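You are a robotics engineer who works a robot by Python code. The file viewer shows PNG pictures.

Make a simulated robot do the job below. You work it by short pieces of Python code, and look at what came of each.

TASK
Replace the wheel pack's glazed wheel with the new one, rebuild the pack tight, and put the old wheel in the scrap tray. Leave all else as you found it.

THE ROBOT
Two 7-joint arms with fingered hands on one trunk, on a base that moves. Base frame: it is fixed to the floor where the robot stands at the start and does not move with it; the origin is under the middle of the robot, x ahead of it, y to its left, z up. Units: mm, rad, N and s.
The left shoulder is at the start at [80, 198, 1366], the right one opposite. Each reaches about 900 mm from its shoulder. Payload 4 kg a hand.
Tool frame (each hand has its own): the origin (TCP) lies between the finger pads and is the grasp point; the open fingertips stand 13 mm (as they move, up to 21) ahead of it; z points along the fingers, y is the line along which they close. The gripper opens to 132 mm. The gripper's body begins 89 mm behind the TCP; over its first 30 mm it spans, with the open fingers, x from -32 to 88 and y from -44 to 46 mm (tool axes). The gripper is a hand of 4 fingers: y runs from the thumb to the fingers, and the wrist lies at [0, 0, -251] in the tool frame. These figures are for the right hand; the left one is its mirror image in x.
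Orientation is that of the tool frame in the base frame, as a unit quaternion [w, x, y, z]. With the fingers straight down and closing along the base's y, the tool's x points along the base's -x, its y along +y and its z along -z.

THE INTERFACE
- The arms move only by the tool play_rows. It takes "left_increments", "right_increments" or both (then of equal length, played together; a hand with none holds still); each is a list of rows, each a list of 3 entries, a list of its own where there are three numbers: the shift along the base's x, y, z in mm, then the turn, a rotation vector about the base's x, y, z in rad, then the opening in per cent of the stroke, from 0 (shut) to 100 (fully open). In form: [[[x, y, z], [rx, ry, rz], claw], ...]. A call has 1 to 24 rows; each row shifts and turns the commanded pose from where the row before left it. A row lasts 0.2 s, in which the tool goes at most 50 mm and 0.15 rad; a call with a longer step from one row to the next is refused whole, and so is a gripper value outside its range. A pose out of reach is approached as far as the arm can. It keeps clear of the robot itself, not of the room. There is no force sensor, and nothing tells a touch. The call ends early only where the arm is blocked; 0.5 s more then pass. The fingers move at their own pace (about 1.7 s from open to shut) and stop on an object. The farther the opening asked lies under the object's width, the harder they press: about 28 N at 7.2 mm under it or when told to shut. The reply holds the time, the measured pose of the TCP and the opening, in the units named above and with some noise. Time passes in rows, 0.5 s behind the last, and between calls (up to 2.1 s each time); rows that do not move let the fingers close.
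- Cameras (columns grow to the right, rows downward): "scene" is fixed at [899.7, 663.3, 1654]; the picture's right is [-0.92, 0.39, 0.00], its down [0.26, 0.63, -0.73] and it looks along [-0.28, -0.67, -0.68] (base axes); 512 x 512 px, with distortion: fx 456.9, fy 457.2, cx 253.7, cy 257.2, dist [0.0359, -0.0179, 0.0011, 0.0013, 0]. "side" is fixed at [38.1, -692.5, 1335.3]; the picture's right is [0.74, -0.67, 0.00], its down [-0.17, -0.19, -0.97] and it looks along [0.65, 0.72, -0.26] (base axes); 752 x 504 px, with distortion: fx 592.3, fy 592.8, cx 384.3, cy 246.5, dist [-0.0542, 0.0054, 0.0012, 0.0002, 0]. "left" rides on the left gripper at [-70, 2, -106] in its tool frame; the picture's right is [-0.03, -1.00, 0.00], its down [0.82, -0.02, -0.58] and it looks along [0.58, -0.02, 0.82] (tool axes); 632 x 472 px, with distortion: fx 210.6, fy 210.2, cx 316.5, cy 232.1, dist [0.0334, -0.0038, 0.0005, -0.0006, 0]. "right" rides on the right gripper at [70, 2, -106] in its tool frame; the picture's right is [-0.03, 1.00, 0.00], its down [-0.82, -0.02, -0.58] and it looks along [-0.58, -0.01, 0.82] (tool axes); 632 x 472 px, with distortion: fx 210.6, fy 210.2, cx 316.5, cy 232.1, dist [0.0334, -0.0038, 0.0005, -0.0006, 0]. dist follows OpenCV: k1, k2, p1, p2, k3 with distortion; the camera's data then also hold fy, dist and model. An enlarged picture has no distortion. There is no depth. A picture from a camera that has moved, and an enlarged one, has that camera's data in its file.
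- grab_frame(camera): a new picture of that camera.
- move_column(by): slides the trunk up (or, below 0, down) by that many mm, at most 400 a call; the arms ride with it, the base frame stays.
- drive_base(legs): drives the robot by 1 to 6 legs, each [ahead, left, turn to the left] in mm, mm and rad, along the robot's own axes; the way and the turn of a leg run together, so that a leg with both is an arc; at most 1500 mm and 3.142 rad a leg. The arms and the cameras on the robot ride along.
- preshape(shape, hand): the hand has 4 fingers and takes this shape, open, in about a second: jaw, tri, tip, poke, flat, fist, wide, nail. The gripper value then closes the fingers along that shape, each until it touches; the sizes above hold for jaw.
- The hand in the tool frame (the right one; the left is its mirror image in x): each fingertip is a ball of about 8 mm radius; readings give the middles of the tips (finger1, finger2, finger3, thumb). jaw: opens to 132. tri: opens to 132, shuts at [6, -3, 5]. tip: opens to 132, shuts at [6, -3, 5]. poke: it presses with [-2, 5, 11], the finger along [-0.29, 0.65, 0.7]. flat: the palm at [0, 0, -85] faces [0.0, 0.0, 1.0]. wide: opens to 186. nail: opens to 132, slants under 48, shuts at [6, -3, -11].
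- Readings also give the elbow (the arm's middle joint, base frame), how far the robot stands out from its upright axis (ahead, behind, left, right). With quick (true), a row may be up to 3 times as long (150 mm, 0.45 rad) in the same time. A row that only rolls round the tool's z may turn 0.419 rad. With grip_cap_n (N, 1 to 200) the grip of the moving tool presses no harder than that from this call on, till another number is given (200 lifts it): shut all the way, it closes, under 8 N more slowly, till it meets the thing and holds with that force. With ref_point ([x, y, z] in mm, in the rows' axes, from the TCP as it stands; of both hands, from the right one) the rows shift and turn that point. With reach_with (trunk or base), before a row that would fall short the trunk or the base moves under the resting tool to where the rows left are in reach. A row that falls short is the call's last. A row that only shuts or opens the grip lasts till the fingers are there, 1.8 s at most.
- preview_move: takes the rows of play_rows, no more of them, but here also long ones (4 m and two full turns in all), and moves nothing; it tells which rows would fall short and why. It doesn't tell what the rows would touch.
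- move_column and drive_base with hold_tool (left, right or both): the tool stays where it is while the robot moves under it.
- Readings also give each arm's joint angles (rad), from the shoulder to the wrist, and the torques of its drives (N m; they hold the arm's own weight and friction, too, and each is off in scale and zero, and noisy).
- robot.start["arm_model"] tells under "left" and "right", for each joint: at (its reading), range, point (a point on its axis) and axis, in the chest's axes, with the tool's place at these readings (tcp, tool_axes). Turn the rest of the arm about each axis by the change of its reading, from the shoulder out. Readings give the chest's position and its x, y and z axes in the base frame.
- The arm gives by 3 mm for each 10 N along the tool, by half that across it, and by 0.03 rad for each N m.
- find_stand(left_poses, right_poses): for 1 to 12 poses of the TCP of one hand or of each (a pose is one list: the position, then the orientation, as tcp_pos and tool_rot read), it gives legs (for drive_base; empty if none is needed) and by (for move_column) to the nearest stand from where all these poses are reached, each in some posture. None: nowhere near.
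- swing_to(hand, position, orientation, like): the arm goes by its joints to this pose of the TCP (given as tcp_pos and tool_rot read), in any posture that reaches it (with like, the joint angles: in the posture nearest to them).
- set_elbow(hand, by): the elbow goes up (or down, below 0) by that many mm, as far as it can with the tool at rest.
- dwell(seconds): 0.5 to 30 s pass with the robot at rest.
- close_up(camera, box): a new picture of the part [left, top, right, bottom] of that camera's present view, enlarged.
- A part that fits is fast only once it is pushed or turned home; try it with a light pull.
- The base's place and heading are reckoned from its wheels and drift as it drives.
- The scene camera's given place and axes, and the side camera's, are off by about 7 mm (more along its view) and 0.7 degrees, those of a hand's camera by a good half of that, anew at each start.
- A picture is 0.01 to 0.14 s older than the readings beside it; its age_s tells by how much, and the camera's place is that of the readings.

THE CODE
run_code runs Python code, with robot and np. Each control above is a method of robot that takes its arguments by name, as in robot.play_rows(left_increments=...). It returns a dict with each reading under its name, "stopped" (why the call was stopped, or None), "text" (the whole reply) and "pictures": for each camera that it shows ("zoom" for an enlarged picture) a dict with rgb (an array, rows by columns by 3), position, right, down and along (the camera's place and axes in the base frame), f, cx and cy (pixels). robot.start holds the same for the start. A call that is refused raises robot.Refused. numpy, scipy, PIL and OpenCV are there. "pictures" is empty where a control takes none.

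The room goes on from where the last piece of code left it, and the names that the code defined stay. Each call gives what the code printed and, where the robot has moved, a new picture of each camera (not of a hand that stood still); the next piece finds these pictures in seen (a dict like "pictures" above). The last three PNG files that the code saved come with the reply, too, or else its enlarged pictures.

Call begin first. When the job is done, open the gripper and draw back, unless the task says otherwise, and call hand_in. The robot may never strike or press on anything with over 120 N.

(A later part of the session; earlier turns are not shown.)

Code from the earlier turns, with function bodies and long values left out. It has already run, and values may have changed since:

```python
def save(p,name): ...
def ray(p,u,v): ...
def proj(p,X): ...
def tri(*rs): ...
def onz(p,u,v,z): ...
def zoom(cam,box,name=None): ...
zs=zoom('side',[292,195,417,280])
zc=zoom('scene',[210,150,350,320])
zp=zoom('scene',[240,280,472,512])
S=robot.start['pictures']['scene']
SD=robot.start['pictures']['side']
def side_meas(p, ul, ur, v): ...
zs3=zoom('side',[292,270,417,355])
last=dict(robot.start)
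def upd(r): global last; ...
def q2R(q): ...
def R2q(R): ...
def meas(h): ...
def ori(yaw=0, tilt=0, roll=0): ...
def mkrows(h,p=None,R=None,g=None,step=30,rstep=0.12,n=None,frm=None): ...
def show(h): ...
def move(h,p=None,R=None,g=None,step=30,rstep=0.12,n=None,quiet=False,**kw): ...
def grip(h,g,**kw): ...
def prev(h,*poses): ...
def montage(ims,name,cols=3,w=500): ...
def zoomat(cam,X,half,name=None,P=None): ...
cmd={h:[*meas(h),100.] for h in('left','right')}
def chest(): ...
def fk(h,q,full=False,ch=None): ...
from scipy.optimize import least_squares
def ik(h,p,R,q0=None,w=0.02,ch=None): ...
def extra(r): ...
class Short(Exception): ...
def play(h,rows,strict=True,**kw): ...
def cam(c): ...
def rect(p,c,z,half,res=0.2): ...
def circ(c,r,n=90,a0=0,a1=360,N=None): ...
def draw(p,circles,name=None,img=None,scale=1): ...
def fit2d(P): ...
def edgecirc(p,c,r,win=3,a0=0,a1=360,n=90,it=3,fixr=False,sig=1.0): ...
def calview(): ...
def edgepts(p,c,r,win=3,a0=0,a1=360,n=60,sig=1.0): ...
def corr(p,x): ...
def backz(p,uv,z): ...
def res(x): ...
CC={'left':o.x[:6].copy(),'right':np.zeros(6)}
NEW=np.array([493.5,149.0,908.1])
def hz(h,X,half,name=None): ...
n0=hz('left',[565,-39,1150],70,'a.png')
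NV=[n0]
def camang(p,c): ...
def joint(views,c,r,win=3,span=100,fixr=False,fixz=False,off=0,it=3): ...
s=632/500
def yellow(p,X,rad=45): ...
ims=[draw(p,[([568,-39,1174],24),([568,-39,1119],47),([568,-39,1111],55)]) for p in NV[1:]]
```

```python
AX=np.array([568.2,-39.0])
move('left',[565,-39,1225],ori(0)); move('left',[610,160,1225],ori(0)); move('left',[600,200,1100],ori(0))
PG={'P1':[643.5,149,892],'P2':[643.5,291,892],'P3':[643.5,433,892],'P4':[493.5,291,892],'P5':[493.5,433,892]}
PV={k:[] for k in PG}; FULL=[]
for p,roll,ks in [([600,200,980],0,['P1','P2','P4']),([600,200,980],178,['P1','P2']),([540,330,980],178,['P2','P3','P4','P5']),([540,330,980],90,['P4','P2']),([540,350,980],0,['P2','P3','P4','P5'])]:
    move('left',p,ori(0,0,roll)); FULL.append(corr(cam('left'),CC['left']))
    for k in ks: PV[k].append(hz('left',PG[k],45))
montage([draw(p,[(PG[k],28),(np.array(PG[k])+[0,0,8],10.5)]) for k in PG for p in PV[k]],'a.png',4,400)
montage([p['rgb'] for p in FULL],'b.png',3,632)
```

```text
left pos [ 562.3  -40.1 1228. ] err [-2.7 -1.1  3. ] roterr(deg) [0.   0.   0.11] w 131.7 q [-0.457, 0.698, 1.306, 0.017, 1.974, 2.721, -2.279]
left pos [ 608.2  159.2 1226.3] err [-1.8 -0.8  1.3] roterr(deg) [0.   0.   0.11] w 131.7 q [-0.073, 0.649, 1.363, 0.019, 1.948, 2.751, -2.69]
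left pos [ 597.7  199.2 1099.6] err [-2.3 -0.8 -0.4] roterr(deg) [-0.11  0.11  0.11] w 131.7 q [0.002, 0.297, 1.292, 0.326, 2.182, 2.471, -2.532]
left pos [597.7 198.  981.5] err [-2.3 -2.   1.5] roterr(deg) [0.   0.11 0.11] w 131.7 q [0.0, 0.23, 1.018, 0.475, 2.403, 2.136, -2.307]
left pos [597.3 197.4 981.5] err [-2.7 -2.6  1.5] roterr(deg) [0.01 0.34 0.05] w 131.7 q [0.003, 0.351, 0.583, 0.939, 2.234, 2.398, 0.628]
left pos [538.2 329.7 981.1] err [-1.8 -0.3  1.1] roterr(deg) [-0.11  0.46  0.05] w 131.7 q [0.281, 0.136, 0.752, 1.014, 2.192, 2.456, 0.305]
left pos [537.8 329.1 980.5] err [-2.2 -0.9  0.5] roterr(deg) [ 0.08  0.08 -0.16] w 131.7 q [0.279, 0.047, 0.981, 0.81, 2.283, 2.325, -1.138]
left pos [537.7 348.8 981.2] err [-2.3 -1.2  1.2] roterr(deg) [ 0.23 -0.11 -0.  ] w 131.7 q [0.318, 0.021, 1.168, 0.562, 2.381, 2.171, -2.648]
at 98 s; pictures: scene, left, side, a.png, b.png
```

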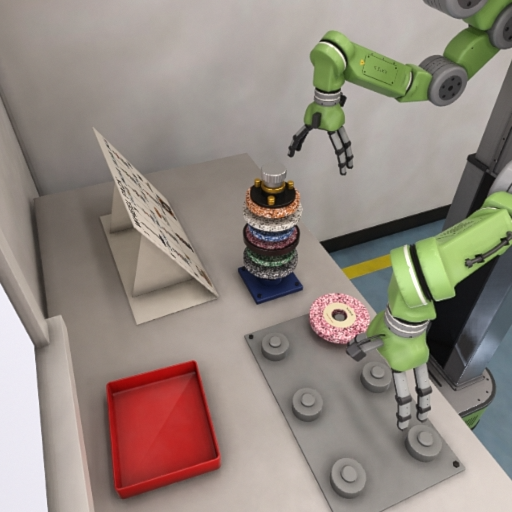

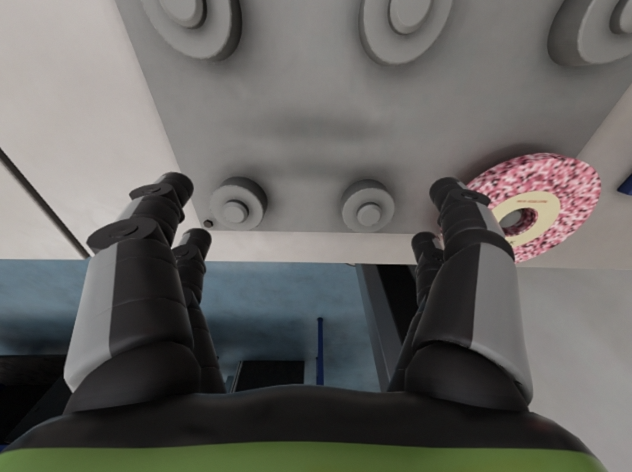

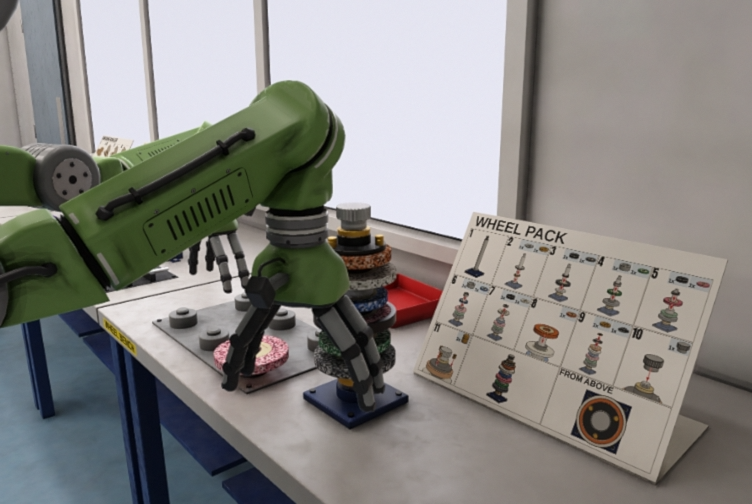

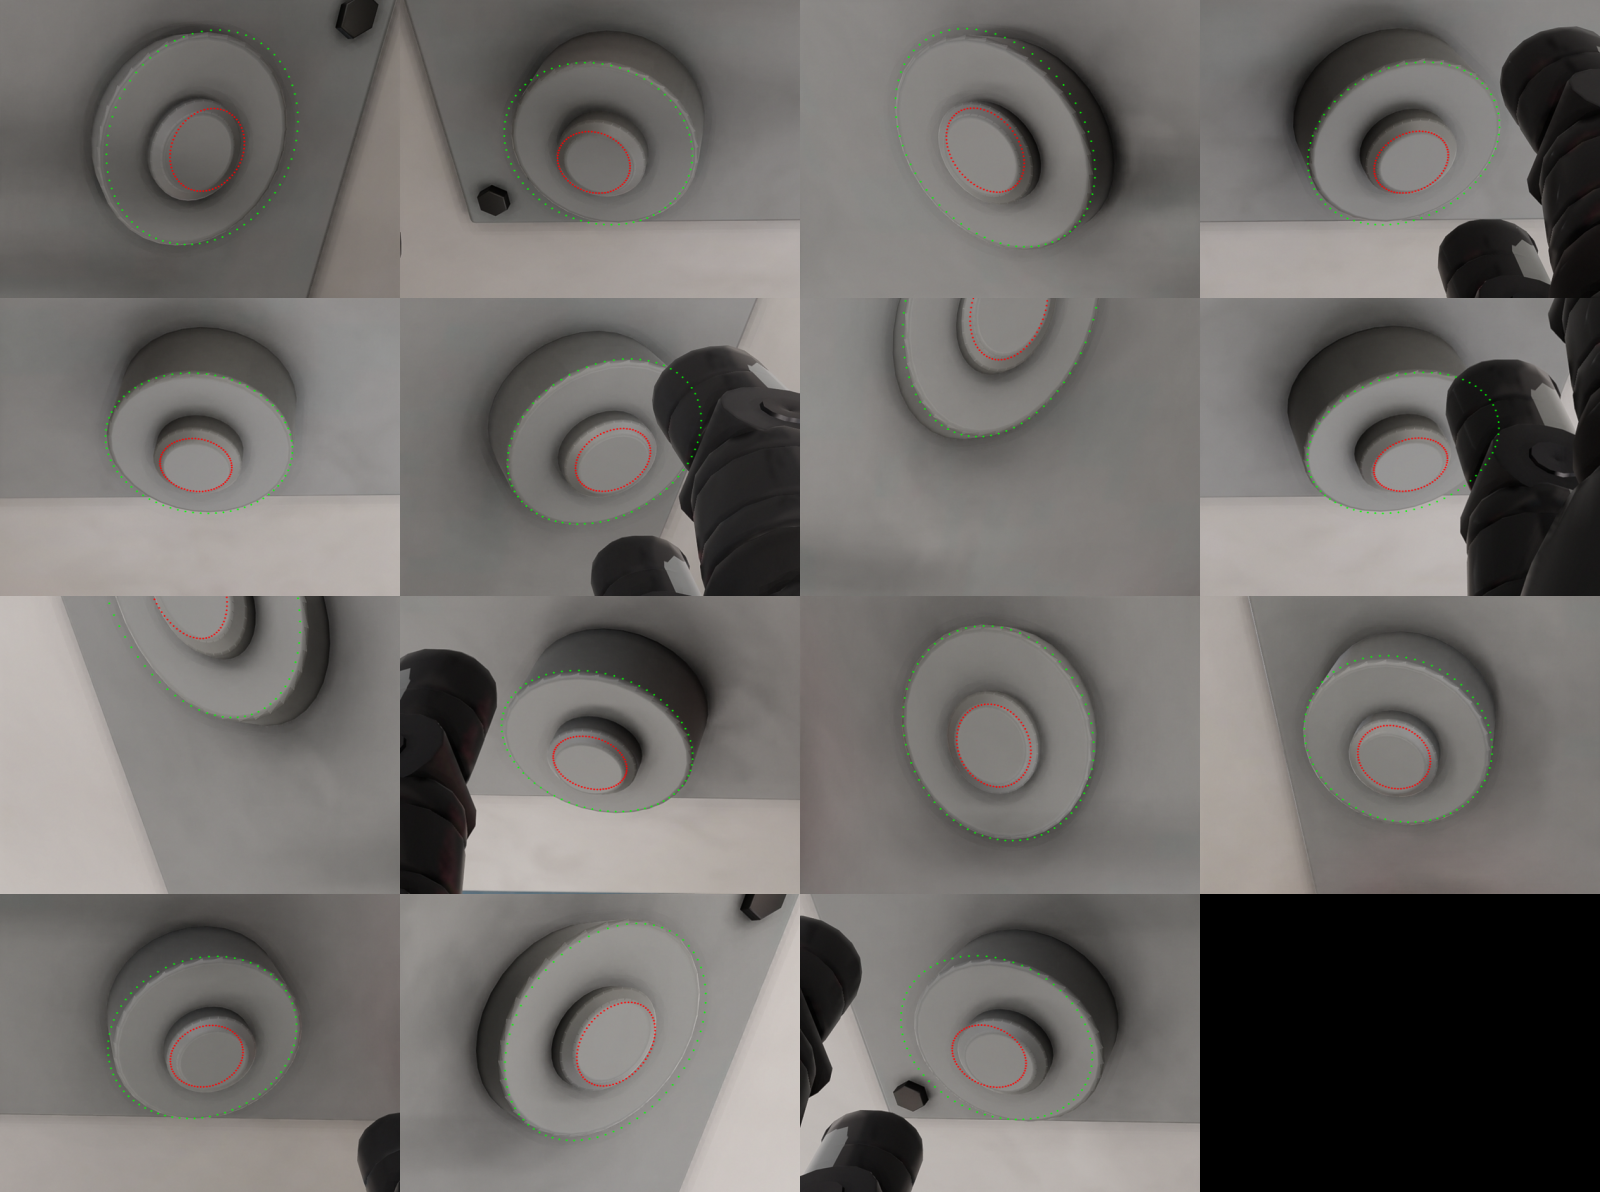

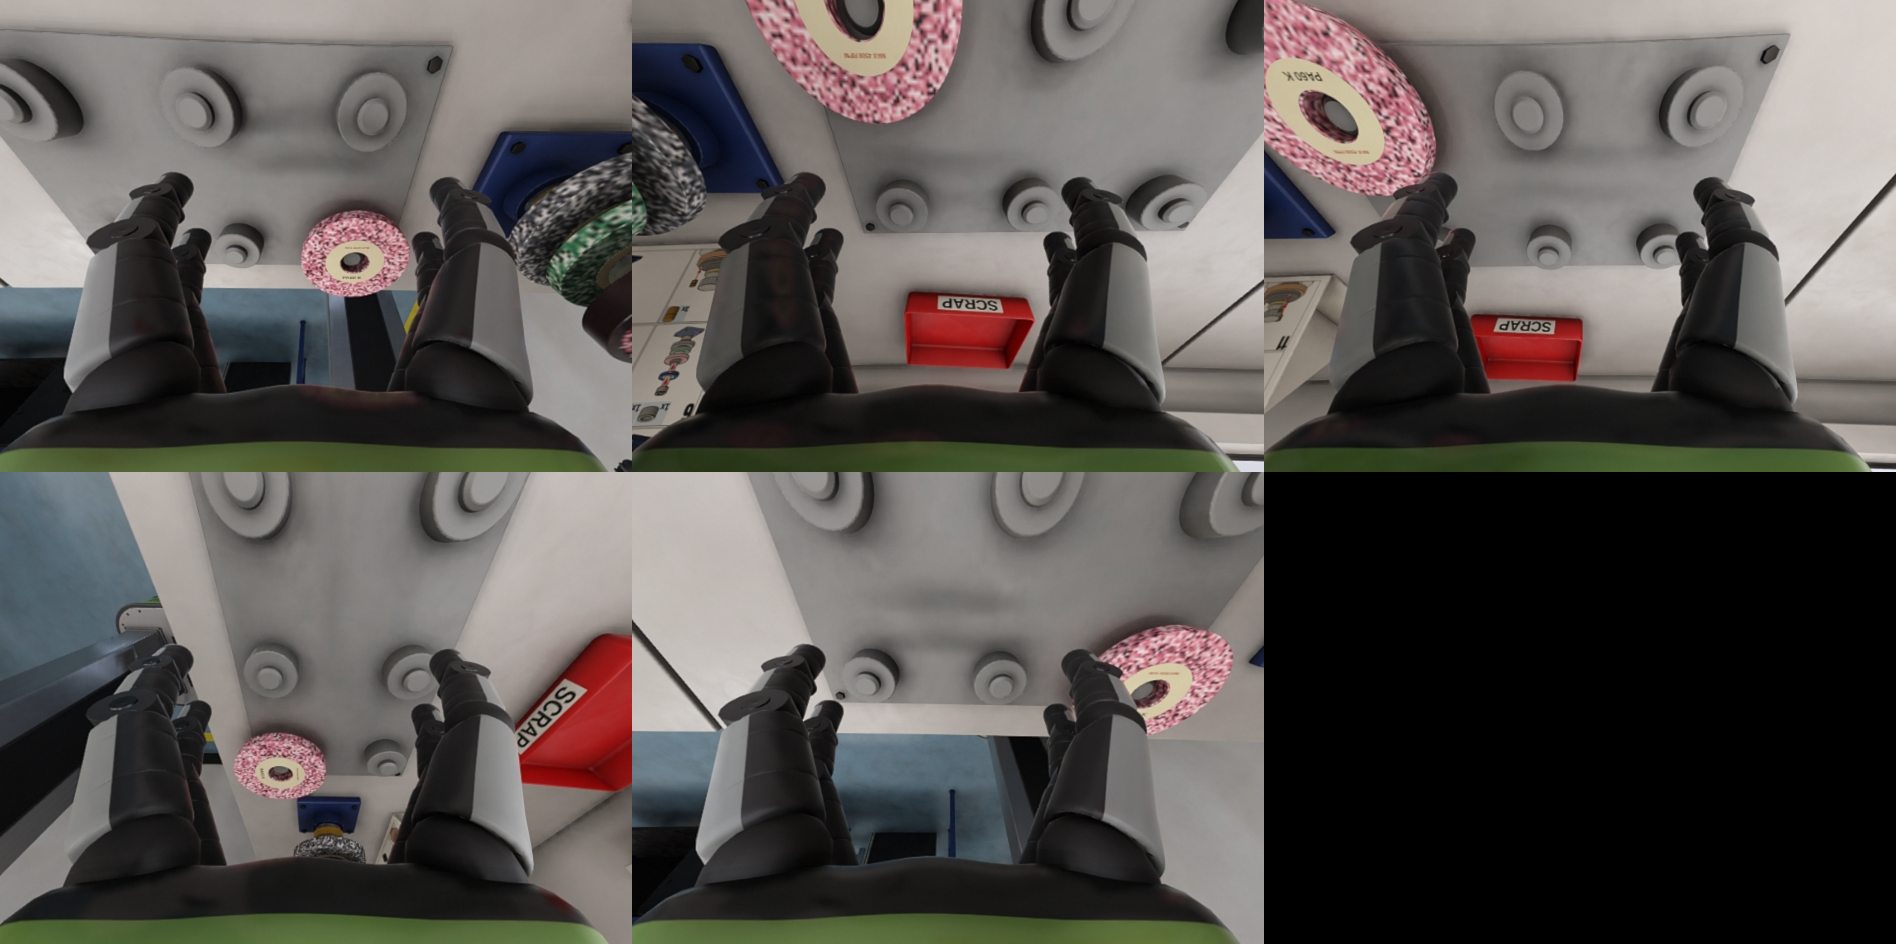

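```python
s=632/400
pk={'P1':[(0,197,150),(1,202,163)],'P2':[(0,180,150),(1,215,162),(2,199,169),(3,212,165)],'P4':[(0,189,169),(1,195,149),(2,192,164),(3,207,166)],'P5':[(0,211,146),(1,197,166)]}
for k,l in pk.items(): print(k,tri(*[ray(PV[k][i],u*s,v*s) for i,u,v in l]))
print('plate corner',tri(ray(FULL[0],452,46),ray(PV['P1'][1],70*s,221*s)))
print('plate corner',tri(ray(FULL[2],1789-1264,34),ray(PV['P5'][1],89*s,221*s)))
zsd=zoom('side',[290,370,420,440],'a.png')
zsd2=zoom('side',[140,280,340,414],'b.png')
zsc=zoom('scene',[225,250,315,340],'c.png')
```

```text
P1 (array([643.71, 151.51, 899.47]), [0.19, 0.19])
P2 (array([643.24, 291.72, 900.89]), [0.8, 0.57, 0.4, 0.87])
P4 (array([493.06, 291.08, 900.6 ]), [0.32, 0.52, 0.35, 0.31])
P5 (array([492.12, 431.4 , 899.37]), [0.23, 0.23])
plate corner (array([687.75,  91.82, 866.11]), [0.88, 0.88])
plate corner (array([447.54, 490.28, 865.8 ]), [0.15, 0.15])
at 98 s; pictures: a.png, b.png, c.png
```

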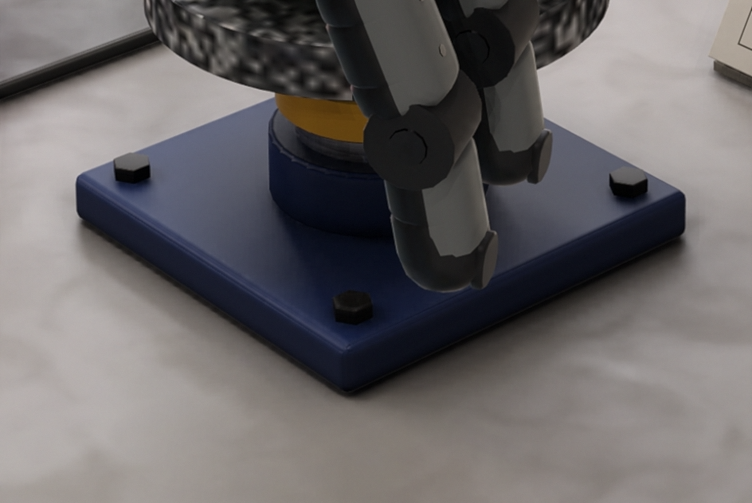

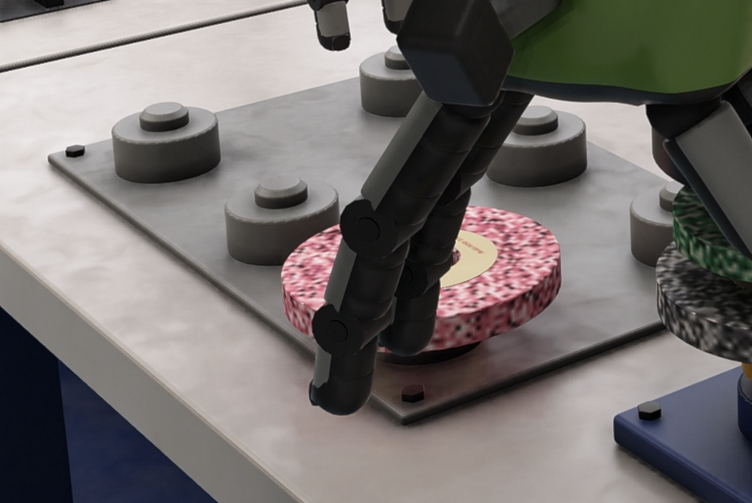

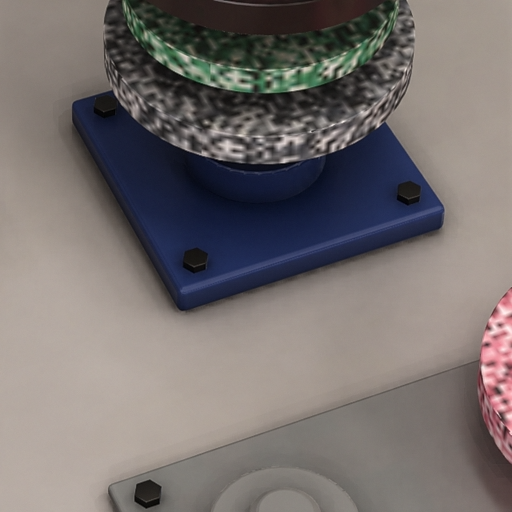

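```python
PG={'N':np.array([493.3,151.1,892]),'P1':np.array([643.5,151.5,892]),'P2':np.array([643.2,291.5,892]),'P3':np.array([642.9,431.5,892]),'P4':np.array([493.0,291.1,892]),'P5':np.array([492.6,431.2,892])}
up=np.array([0,0,8.])
NT=[568.2,-39,1175]
def cal(obs,bolts):
    def f(x):
        out=[proj(corr(p,x[:6]),X)[0]-uv for p,uv,X in obs]
        out+=[proj(corr(p,x[:6]),[AX[0]+sx*x[7],AX[1]+sy*x[7],x[6]])[0]-uv for p,uv,(sx,sy) in bolts]
        return np.r_[np.concatenate(out),x[:3]/0.012*1.5,x[3:6]/7*1.5]
    o=least_squares(f,np.r_[np.zeros(6),878,49],x_scale=[.01]*3+[1]*5); print(np.degrees(o.x[:3]),o.x[3:],o.fun.round(1)); return o.x[:6]
CC['side']=cal([(zs,(370,64),NT),(zsd2,(164,109),PG['P5']+up),(zsd2,(281,184),PG['P4']+up),(zsd2,(534,113),PG['P2']+up),(zsd2,(49,156),[447.5,490.3,866])],[(zsd,(131,160),(-1,1)),(zsd,(629,175),(1,-1)),(zsd,(352,299),(-1,-1))])
CC['scene']=cal([(zc,(237,57),NT),(zp,(79,135),PG['P1']+up),(zp,(151,264),PG['P2']+up),(zp,(239,425),PG['P3']+up),(zp,(304,203),PG['P4']+up),(zp,(408,347),PG['P5']+up),(zsc,(109,486),[687.8,91.8,866]),(zp,(495,414),[447.5,490.3,866])],[(zsc,(195,257),(1,1)),(zsc,(409,189),(-1,1)),(zsc,(105,103),(1,-1))])
def fz(c,X,half,name=None):
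    return corr(zoomat(c,X,half,name,corr({'side':SD,'scene':S}[c],CC[c])),CC[c])
q=corr(zsd,CC['side'])
for uv,xy in [((346,390),(508.2,-99)),((684,232),(628.2,-99)),((78,214),(508.2,21))]:
    o,d=ray(q,*uv); t=((np.array(xy)-o[:2])@d[:2])/(d[:2]@d[:2]); print('base bottom',o+d*t)
ax=AX
zsc_,zs3c=corr(zs,CC['side']),corr(zs3,CC['side'])
for nm,p,a in [('nut top',zsc_,(267,473,66)),('nut head bot',zsc_,(268,473,133)),('washer top',zsc_,(274,469,196)),('washer bot',zsc_,(274,469,224)),('flange top',zsc_,(182,562,283)),('orange top',zsc_,(149,595,316)),('orange bot',zsc_,(151,595,371)),('white top',zsc_,(122,624,447)),('white bot',zs3c,(124,623,48)),('blue top',zs3c,(177,573,136)),('blue bot',zs3c,(179,572,178)),('pink top',zs3c,(131,621,236)),('pink bot',zs3c,(133,620,296)),('green top',zs3c,(165,591,390))]:
    print(nm,side_meas(p,*a))
move('right',[380,-225,1000],ori(0));move('right',[520,-250,1020],ori(0))
RV=[cam('right')]
move('right',[580,-260,1100],ori(0));move('right',[600,-250,1220],ori(0));move('right',[568,-39,1220],ori(0))
```

```text
[ 0.2  -0.14 -0.24] [  1.32  -2.48  -0.41 879.73  48.24] [ 0.2 -0.   0.4  0.3  0.6 -0.5  0.5 -0.4 -1.   0.7 -0.  -0.1 -0.3 -0.4 -0.1  0.5  0.4 -0.3 -0.5  0.3 -0.5 -0.1]
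[-0.04  0.06 -0.01] [ -6.46  -6.64   3.82 880.07  48.13] [-0.1 -0.7 -1.3  0.5 -1.3 -0.4  1.  -0.6  0.2 -1.   0.3 -0.5 -1.2  1.2 -0.6 -0.1  0.4 -0.1  0.7  0.7  0.9 -0.5 -0.1  0.1 -0.  -1.4 -1.4  0.8]
base bottom [508.32 -99.09 864.23]
base bottom [627.23 -98.04 862.88]
base bottom [509.39  20.22 862.6 ]
nut top (50.1, array([ 568.19,  -38.99, 1174.5 ]))
nut head bot (50.1, array([ 568.16,  -38.96, 1157.82]))
washer top (47.9, array([ 568.22,  -39.02, 1141.99]))
washer bot (48.0, array([ 568.17,  -38.97, 1134.9 ]))
flange top (94.0, array([ 568.23,  -39.02, 1119.87]))
orange top (110.6, array([ 568.21,  -39.  , 1111.41]))
orange bot (110.6, array([ 568.29,  -39.07, 1097.2 ]))
white top (125.7, array([ 568.19,  -38.99, 1077.38]))
white bot (125.5, array([ 568.18,  -38.98, 1065.56]))
blue top (100.3, array([ 568.23,  -39.02, 1042.13]))
blue bot (99.9, array([ 568.24,  -39.03, 1030.84]))
pink top (125.1, array([ 568.29,  -39.08, 1015.12]))
pink bot (124.9, array([568.27, -39.06, 998.7 ]))
green top (110.1, array([568.34, -39.11, 972.67]))
right pos [ 377.6 -226.2 1001.1] err [-2.4 -1.2  1.1] roterr(deg) [-0.11 -0.    0.11] w 131.8 q [0.096, -0.737, 1.269, 1.452, 2.058, 2.621, 0.389]
right pos [ 517.6 -252.2 1019.6] err [-2.4 -2.2 -0.4] roterr(deg) [-0.11  0.11  0.11] w 131.8 q [0.124, -0.103, 1.098, 0.976, 2.087, 2.588, 0.389]
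right pos [ 578.6 -262.5 1100.1] err [-1.4 -2.5  0.1] roterr(deg) [-0.11  0.    0.11] w 131.8 q [0.129, 0.208, 1.126, 0.665, 2.032, 2.655, 0.328]
right pos [ 598.3 -249.7 1220.2] err [-1.7  0.3  0.2] roterr(deg) [-0.11  0.    0.11] w 131.8 q [0.103, 0.482, 1.363, 0.204, 1.897, 2.805, 0.222]
right pos [ 567.5  -38.8 1221.6] err [-0.5  0.2  1.6] roterr(deg) [-0.23 -0.11  0.11] w 131.8 q [-0.318, 0.443, 1.415, 0.209, 1.822, 2.883, 0.567]
at 107 s; pictures: scene, right, side
```

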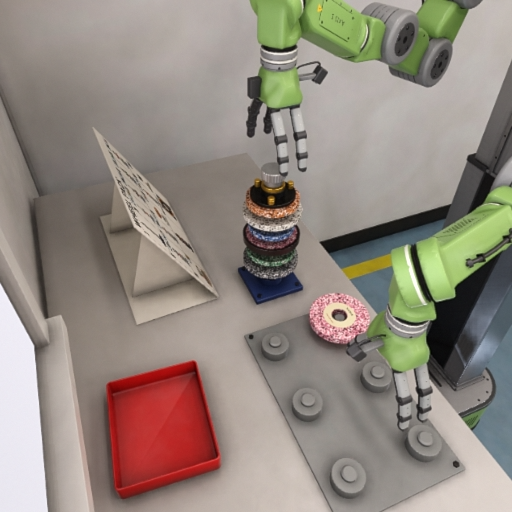

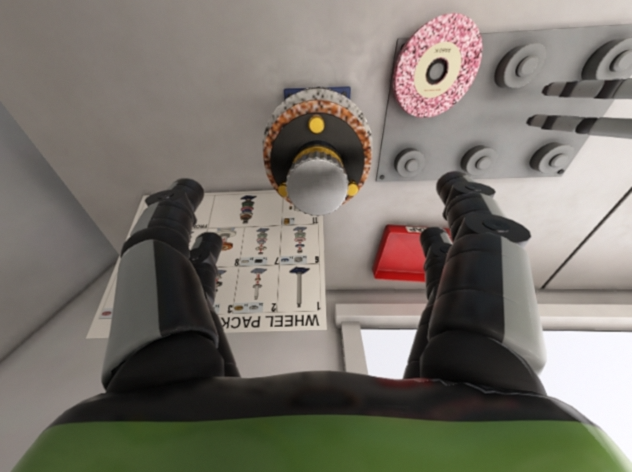

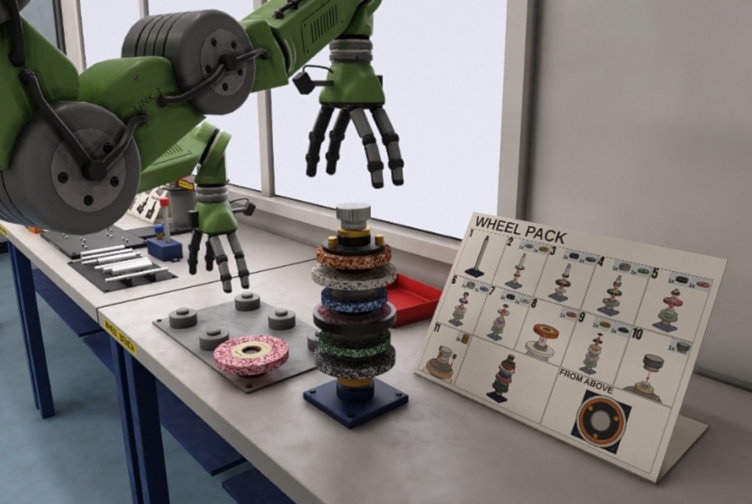

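```python
REF={}
REF['side_top']=fz('side',[*AX,1130],60); REF['side_mid']=fz('side',[*AX,1030],60); REF['side_all']=fz('side',[*AX,1020],165,'b.png')
REF['scene_top']=fz('scene',[*AX,1130],80); REF['scene_all']=fz('scene',[*AX,1020],150)
RC=[]
for roll in (0,90,180,90,0,-60,-120):
    move('right',[568,-39,1215],ori(0,0,roll))
    RC.append((hz('right',[*AX,1150],70),hz('right',NEW,70) if roll in(0,-60,-120) else None))
montage([draw(p,[([*AX,1175],24),([*AX,1120],47)]) for p,_ in RC]+[draw(p,[(NEW,34)]) for _,p in RC if p],'a.png',4,480)
```

```text
right pos [ 567.7  -39.5 1216.5] err [-0.3 -0.5  1.5] roterr(deg) [-0.11  0.    0.11] w 131.8 q [-0.316, 0.424, 1.414, 0.229, 1.827, 2.878, 0.571]
right pos [ 567.7  -39.9 1217.8] err [-0.3 -0.9  2.8] roterr(deg) [0.32 0.16 0.  ] w 131.8 q [-0.311, 0.468, 1.471, 0.099, 1.937, 2.77, -0.897]
right pos [ 566.5  -39.6 1215.5] err [-1.5 -0.6  0.5] roterr(deg) [0.11 0.34 0.23] w 131.8 q [-0.312, 0.52, 1.496, 0.016, 1.939, 2.765, -2.466]
right pos [ 566.5  -39.8 1215.7] err [-1.5 -0.8  0.7] roterr(deg) [-0.08 -0.08 -0.16] w 131.8 q [-0.314, 0.518, 1.468, 0.082, 1.824, 2.883, -0.998]
right pos [ 567.1  -40.1 1215.6] err [-0.9 -1.1  0.6] roterr(deg) [-0.11  0.11 -0.11] w 131.8 q [-0.314, 0.52, 1.471, 0.075, 1.824, 2.883, 0.567]
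right pos [ 565.9  -40.3 1216.6] err [-2.1 -1.3  1.6] roterr(deg) [-0.1   0.06 -0.51] w 131.8 q [-0.314, 0.515, 1.468, 0.086, 1.824, 2.883, 1.623]
right pos [ 566.   -40.6 1216.5] err [-2.  -1.6  1.5] roterr(deg) [-0.27  0.24 -0.41] w 131.8 q [-0.314, 0.522, 1.466, 0.075, 1.822, 2.883, 2.669]
at 126 s; pictures: scene, right, side, b.png, a.png
```

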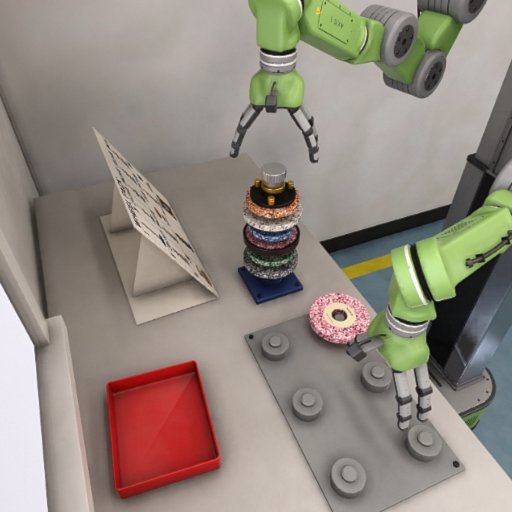

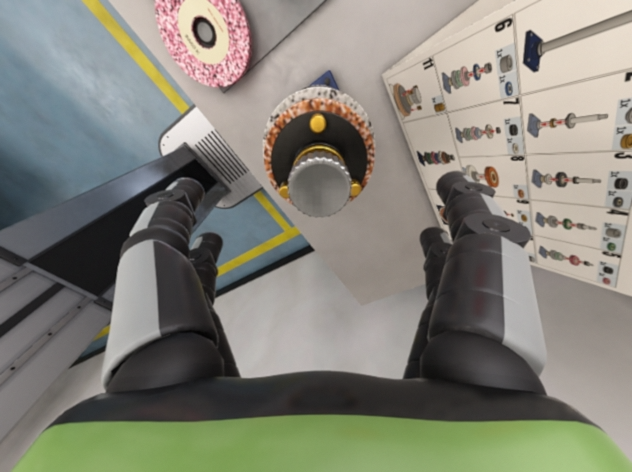

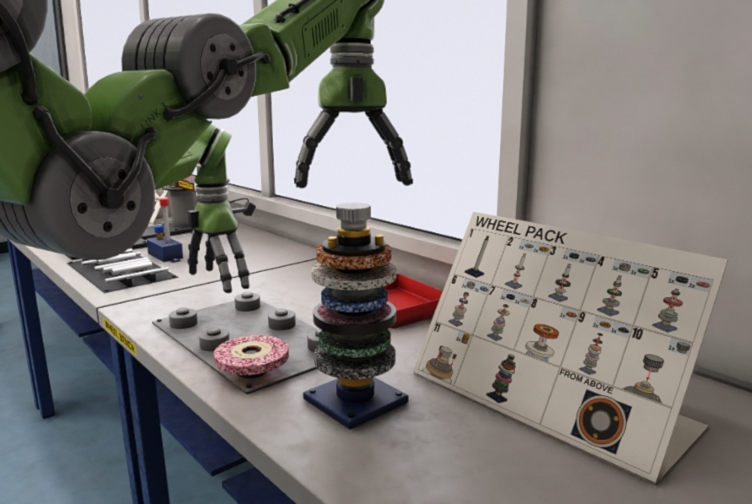

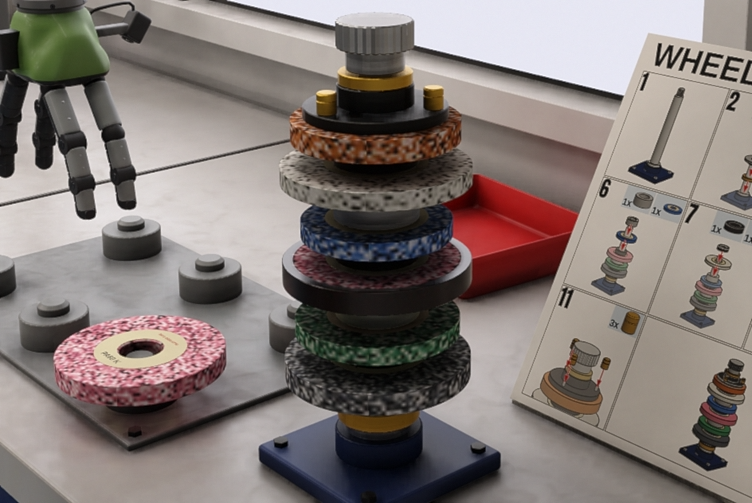

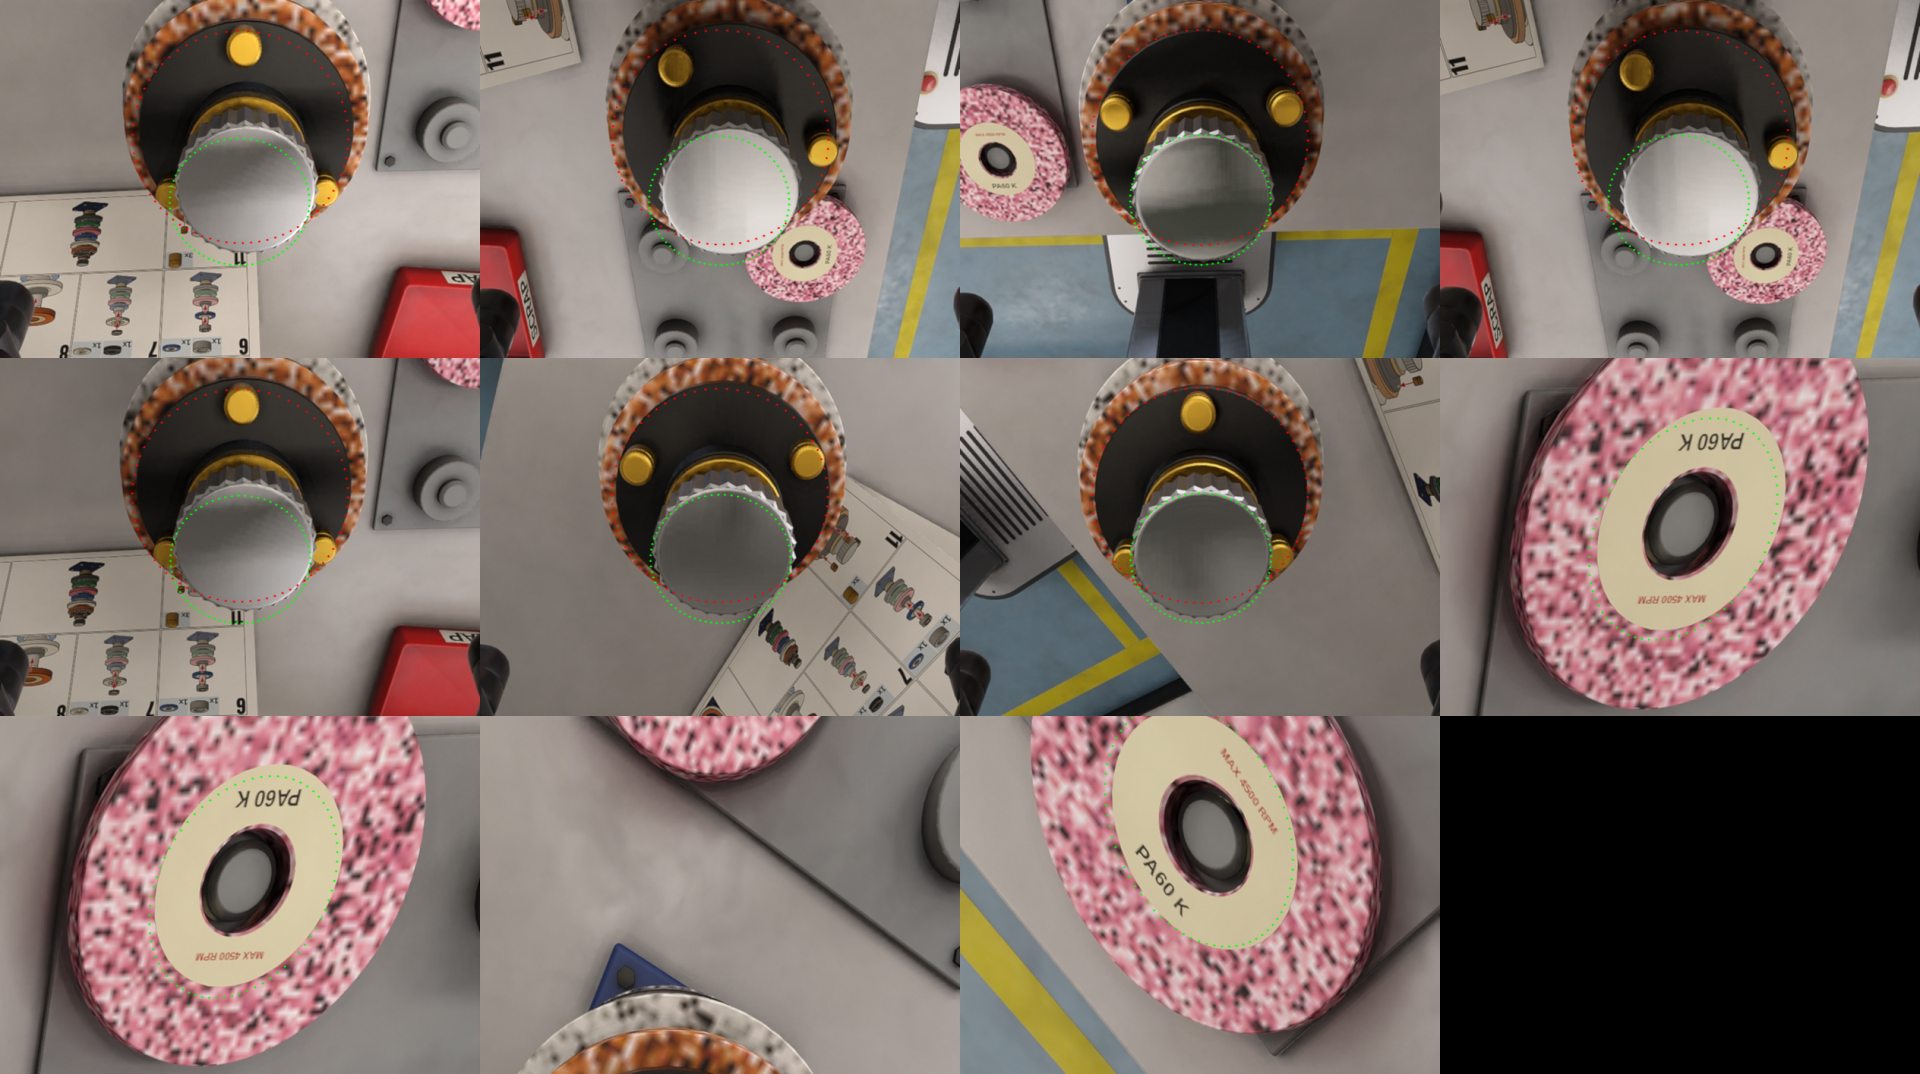

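```python
obs=[]
for p,pn in RC:
    a=camang(p,AX)
    c,r,e=edgecirc(p,[*AX,1120],47,5,a-110,a+110,it=4); obs.append((p,edgepts(p,c,r,1.0,a-110,a+110),np.array([*AX,1120]),47)); print('fl',c,round(r,1),round(e,2))
    c2=c+[0,0,55]
    c,r,e=edgecirc(p,[*AX,1175],24.2,4,it=4); print('nut',c,round(r,1),round(e,2)); obs.append((p,edgepts(p,c,r,1.0,n=30),np.array([*AX,1175]),24.2))
for i in (0,4,6):
    p=RC[i][1]; c,r,e=edgecirc(p,NEW,34,6,it=4); print('new',c,round(r,1),round(e,2)); obs.append((p,edgepts(p,c,r,1.0),NEW,34.06))
def f(x):
    out=[]
    for p,uv,c,r in obs:
        c=c+x[6:9]; out.append(np.linalg.norm(backz(corr(p,x[:6]),uv,c[2])[:,:2]-c[:2],axis=1)-r)
    return np.r_[np.concatenate(out),x[:3]/0.008*2,x[3:6]/4*2,x[6:9]/1]
o=least_squares(f,np.zeros(9),loss='soft_l1',x_scale=[.01]*3+[1]*6); print(np.degrees(o.x[:3]),o.x[3:],np.std(o.fun))
CC['right']=o.x[:6].copy(); OFFR=o.x[6:9].copy()
for p,uv,c,r in obs: print(r,fit2d(backz(corr(p,o.x[:6]),uv,c[2]+OFFR[2])))
```

```text
fl [ 564.87  -38.76 1120.  ] 48.6 0.39
nut [ 563.02  -36.96 1175.  ] 23.7 0.26
fl [ 566.89  -40.58 1120.  ] 49.2 0.49
nut [ 564.32  -42.32 1175.  ] 22.7 0.11
fl [ 568.47  -40.21 1120.  ] 46.2 0.24
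nut [ 570.18  -40.19 1175.  ] 23.6 0.27
fl [ 566.56  -42.81 1120.  ] 49.1 0.49
nut [ 564.08  -41.16 1175.  ] 22.6 0.11
fl [ 563.48  -37.33 1120.  ] 46.2 0.09
nut [ 562.84  -37.74 1175.  ] 23.7 0.26
fl [ 567.94  -35.83 1120.  ] 46.2 0.1
nut [ 567.56  -35.42 1175.  ] 23.9 0.28
fl [ 569.34  -37.99 1120.  ] 46.1 0.12
nut [ 569.54  -37.3  1175.  ] 23.8 0.23
new [490.43 151.11 908.1 ] 33.8 0.06
new [490.03 150.03 908.1 ] 33.8 0.05
new [494.3  146.93 908.1 ] 33.6 0.06
[ 0.35 -0.32  0.08] [-0.62  3.98  0.56 -1.53 -0.37  0.07] 1.3980420842618595
47 (array([567.78, -40.6 ]), np.float64(48.84973241284695))
24.2 (array([566.41, -38.54]), np.float64(23.974956082081313))
47 (array([568.84, -38.04]), np.float64(49.33327918786939))
24.2 (array([566.08, -39.13]), np.float64(23.007758613497217))
47 (array([565.94, -38.42]), np.float64(46.471299697355505))
24.2 (array([566.97, -38.56]), np.float64(23.871309799214586))
47 (array([568.48, -40.16]), np.float64(49.34859909862903))
24.2 (array([565.9 , -38.04]), np.float64(22.971506607529115))
47 (array([566.29, -39.15]), np.float64(46.59123273786078))
24.2 (array([566.17, -39.31]), np.float64(23.943891595073953))
47 (array([567.59, -38.92]), np.float64(46.40279152617311))
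24.2 (array([567.91, -39.14]), np.float64(24.000544190159793))
47 (array([566.42, -39.53]), np.float64(46.422154946389476))
24.2 (array([566.77, -39.38]), np.float64(23.911651976257012))
34.06 (array([492.23, 149.41]), np.float64(33.88805738544687))
34.06 (array([491.79, 148.3 ]), np.float64(33.89675550914106))
34.06 (array([491.71, 148.56]), np.float64(33.97052248817567))
at 126 s; pictures: none, as the robot has not moved
```

```python
obs2=[]
for p,uv,c,r in obs:
    if r==47:
        q=corr(p,CC['right']); a=camang(p,AX); uv=edgepts(q,c+OFFR,46.5,1.5,a-110,a+110); r=46.5
    if r==24.2: r=23.9
    obs2.append((p,uv,c,r))
obs=obs2
o=least_squares(f,np.zeros(9),loss='cauchy',f_scale=.6,x_scale=[.01]*3+[1]*6); print(np.degrees(o.x[:3]),o.x[3:],np.median(abs(o.fun)))
CC['right']=o.x[:6].copy(); OFFR=o.x[6:9].copy()
for p,uv,c,r in obs: print(r,fit2d(backz(corr(p,o.x[:6]),uv,c[2]+OFFR[2])))
def readings(h,n=5):
    P=[];Q=[];T=[]
    for i in range(n):
        upd(robot.dwell(seconds=0.5)); p,R=meas(h); P.append(p);Q.append((R*cmd[h][1].inv()).as_rotvec());T.append(last[h+'_joint torques'])
    return np.array(P),np.degrees(Q),np.array(T)
P,Q,T=readings('right',6); print(P,cmd['right'][0]); print(Q); print(T)
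```

```text
[ 0.39 -0.29  0.11] [-1.1   4.19  0.28 -1.78 -0.    0.06] 0.42540755028647936
46.5 (array([566.65, -39.05]), np.float64(47.05552422667537))
23.9 (array([566.44, -38.9 ]), np.float64(24.020976328208008))
46.5 (array([566.46, -39.36]), np.float64(46.60289747153868))
23.9 (array([566.44, -39.1 ]), np.float64(23.05205552408643))
46.5 (array([566.27, -38.42]), np.float64(46.670747387019716))
23.9 (array([566.95, -38.2 ]), np.float64(23.917848427010064))
46.5 (array([566.58, -39.21]), np.float64(46.73660990038474))
23.9 (array([566.26, -38.01]), np.float64(23.01598781680532))
46.5 (array([566.34, -39.62]), np.float64(46.80147144920305))
23.9 (array([566.2 , -39.67]), np.float64(23.989842790417946))
46.5 (array([567.23, -39.08]), np.float64(46.510915476411355))
23.9 (array([567.61, -39.34]), np.float64(24.0467800505636))
46.5 (array([566.21, -39.23]), np.float64(46.47124480022565))
23.9 (array([566.44, -39.23]), np.float64(23.958242384300405))
34.06 (array([491.93, 149.49]), np.float64(33.93567042009915))
34.06 (array([491.49, 148.39]), np.float64(33.944438554511045))
34.06 (array([491.66, 148.97]), np.float64(33.987902579901665))
[[ 566.1  -40.6 1216.6]
 [ 566.1  -40.6 1216.6]
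 [ 566.1  -40.6 1216.6]
 [ 566.1  -40.6 1216.6]
 [ 566.1  -40.6 1216.6]
 [ 566.1  -40.6 1216.6]] [ 568.  -39. 1215.]
[[-0.27  0.24 -0.25]
 [-0.27  0.24 -0.25]
 [-0.27  0.24 -0.25]
 [-0.27  0.24 -0.25]
 [-0.27  0.24 -0.25]
 [-0.27  0.24 -0.25]]
[[ 0.32 16.04 11.24  7.27  0.04 -0.06 -0.04]
 [ 0.51 16.27 10.99  7.26  0.05 -0.08 -0.02]
 [ 0.19 16.16 11.05  7.46  0.05 -0.06  0.  ]
 [ 0.39 16.1  11.24  7.29  0.06 -0.05  0.01]
 [ 0.36 15.95 11.12  7.37  0.05 -0.06 -0.01]
 [ 0.43 16.32 11.27  7.37  0.09 -0.07  0.02]]
at 129 s; pictures: scene, side
```

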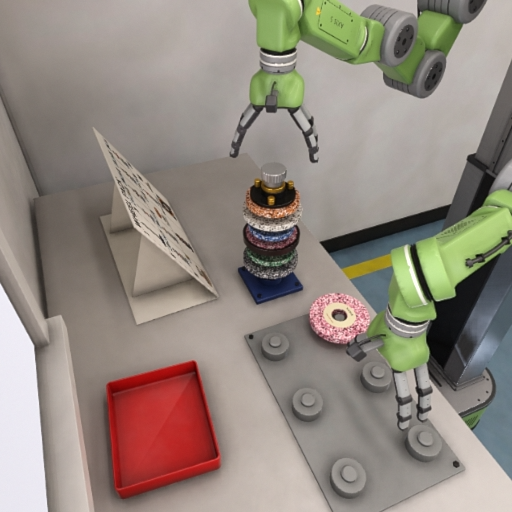

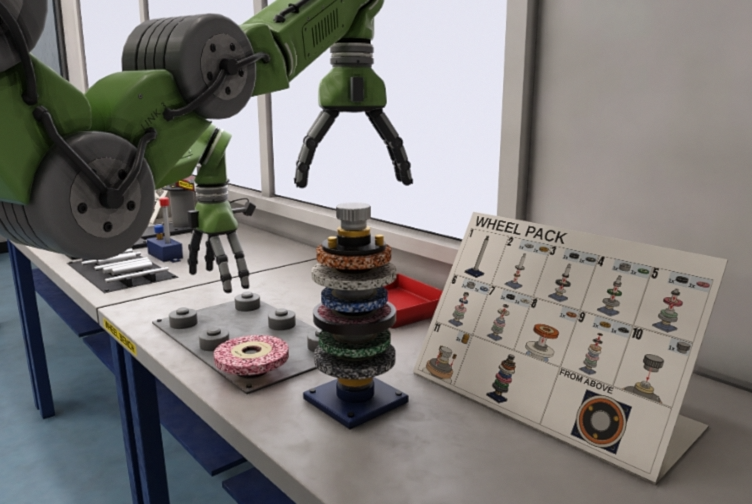

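```python
AXR=np.array([567.8,-38.2])
grip('right',52)
move('right',[*AXR,1169],ori(0,0,-125),step=15)
a=fz('side',[*AX,1165],50)
r=grip('right',0,grip_cap_n=6)
show('right'); print(last['right_joint torques'])
b=fz('side',[*AX,1165],50); c=hz('right',[*AX,1168],60); d=fz('scene',[*AX,1165],70)
montage([a['rgb'],b['rgb'],c['rgb'],d['rgb']],'a.png',2,640)
```

```text
right w 69.1 tips [[18.5, 41.9, 5.6], [-18.5, 41.2, 4.5], [-17.0, -41.4, 4.9], [18.0, -42.8, 6.2]]
right pos [ 566.3  -39.1 1169.3] err [-1.5 -0.9  0.3] roterr(deg) [-0.11  0.2  -0.33] w 69.0 q [-0.318, 0.384, 1.358, 0.314, 1.845, 2.857, 2.78]
right w 30.7 tips [[18.3, 26.2, 5.1], [-18.3, 26.7, 5.1], [-18.5, -21.3, 4.9], [19.6, -22.6, 5.3]]
right pos [ 565.9  -39.4 1169.2] err [-1.9 -1.2  0.2] roterr(deg) [-0.36  0.2  -0.33] w 30.7 q [-0.318, 0.382, 1.361, 0.312, 1.845, 2.859, 2.779]
[0.76, 16.26, 12.0, 7.91, 0.17, -0.13, 0.0]
at 134 s; pictures: scene, right, side, a.png
```

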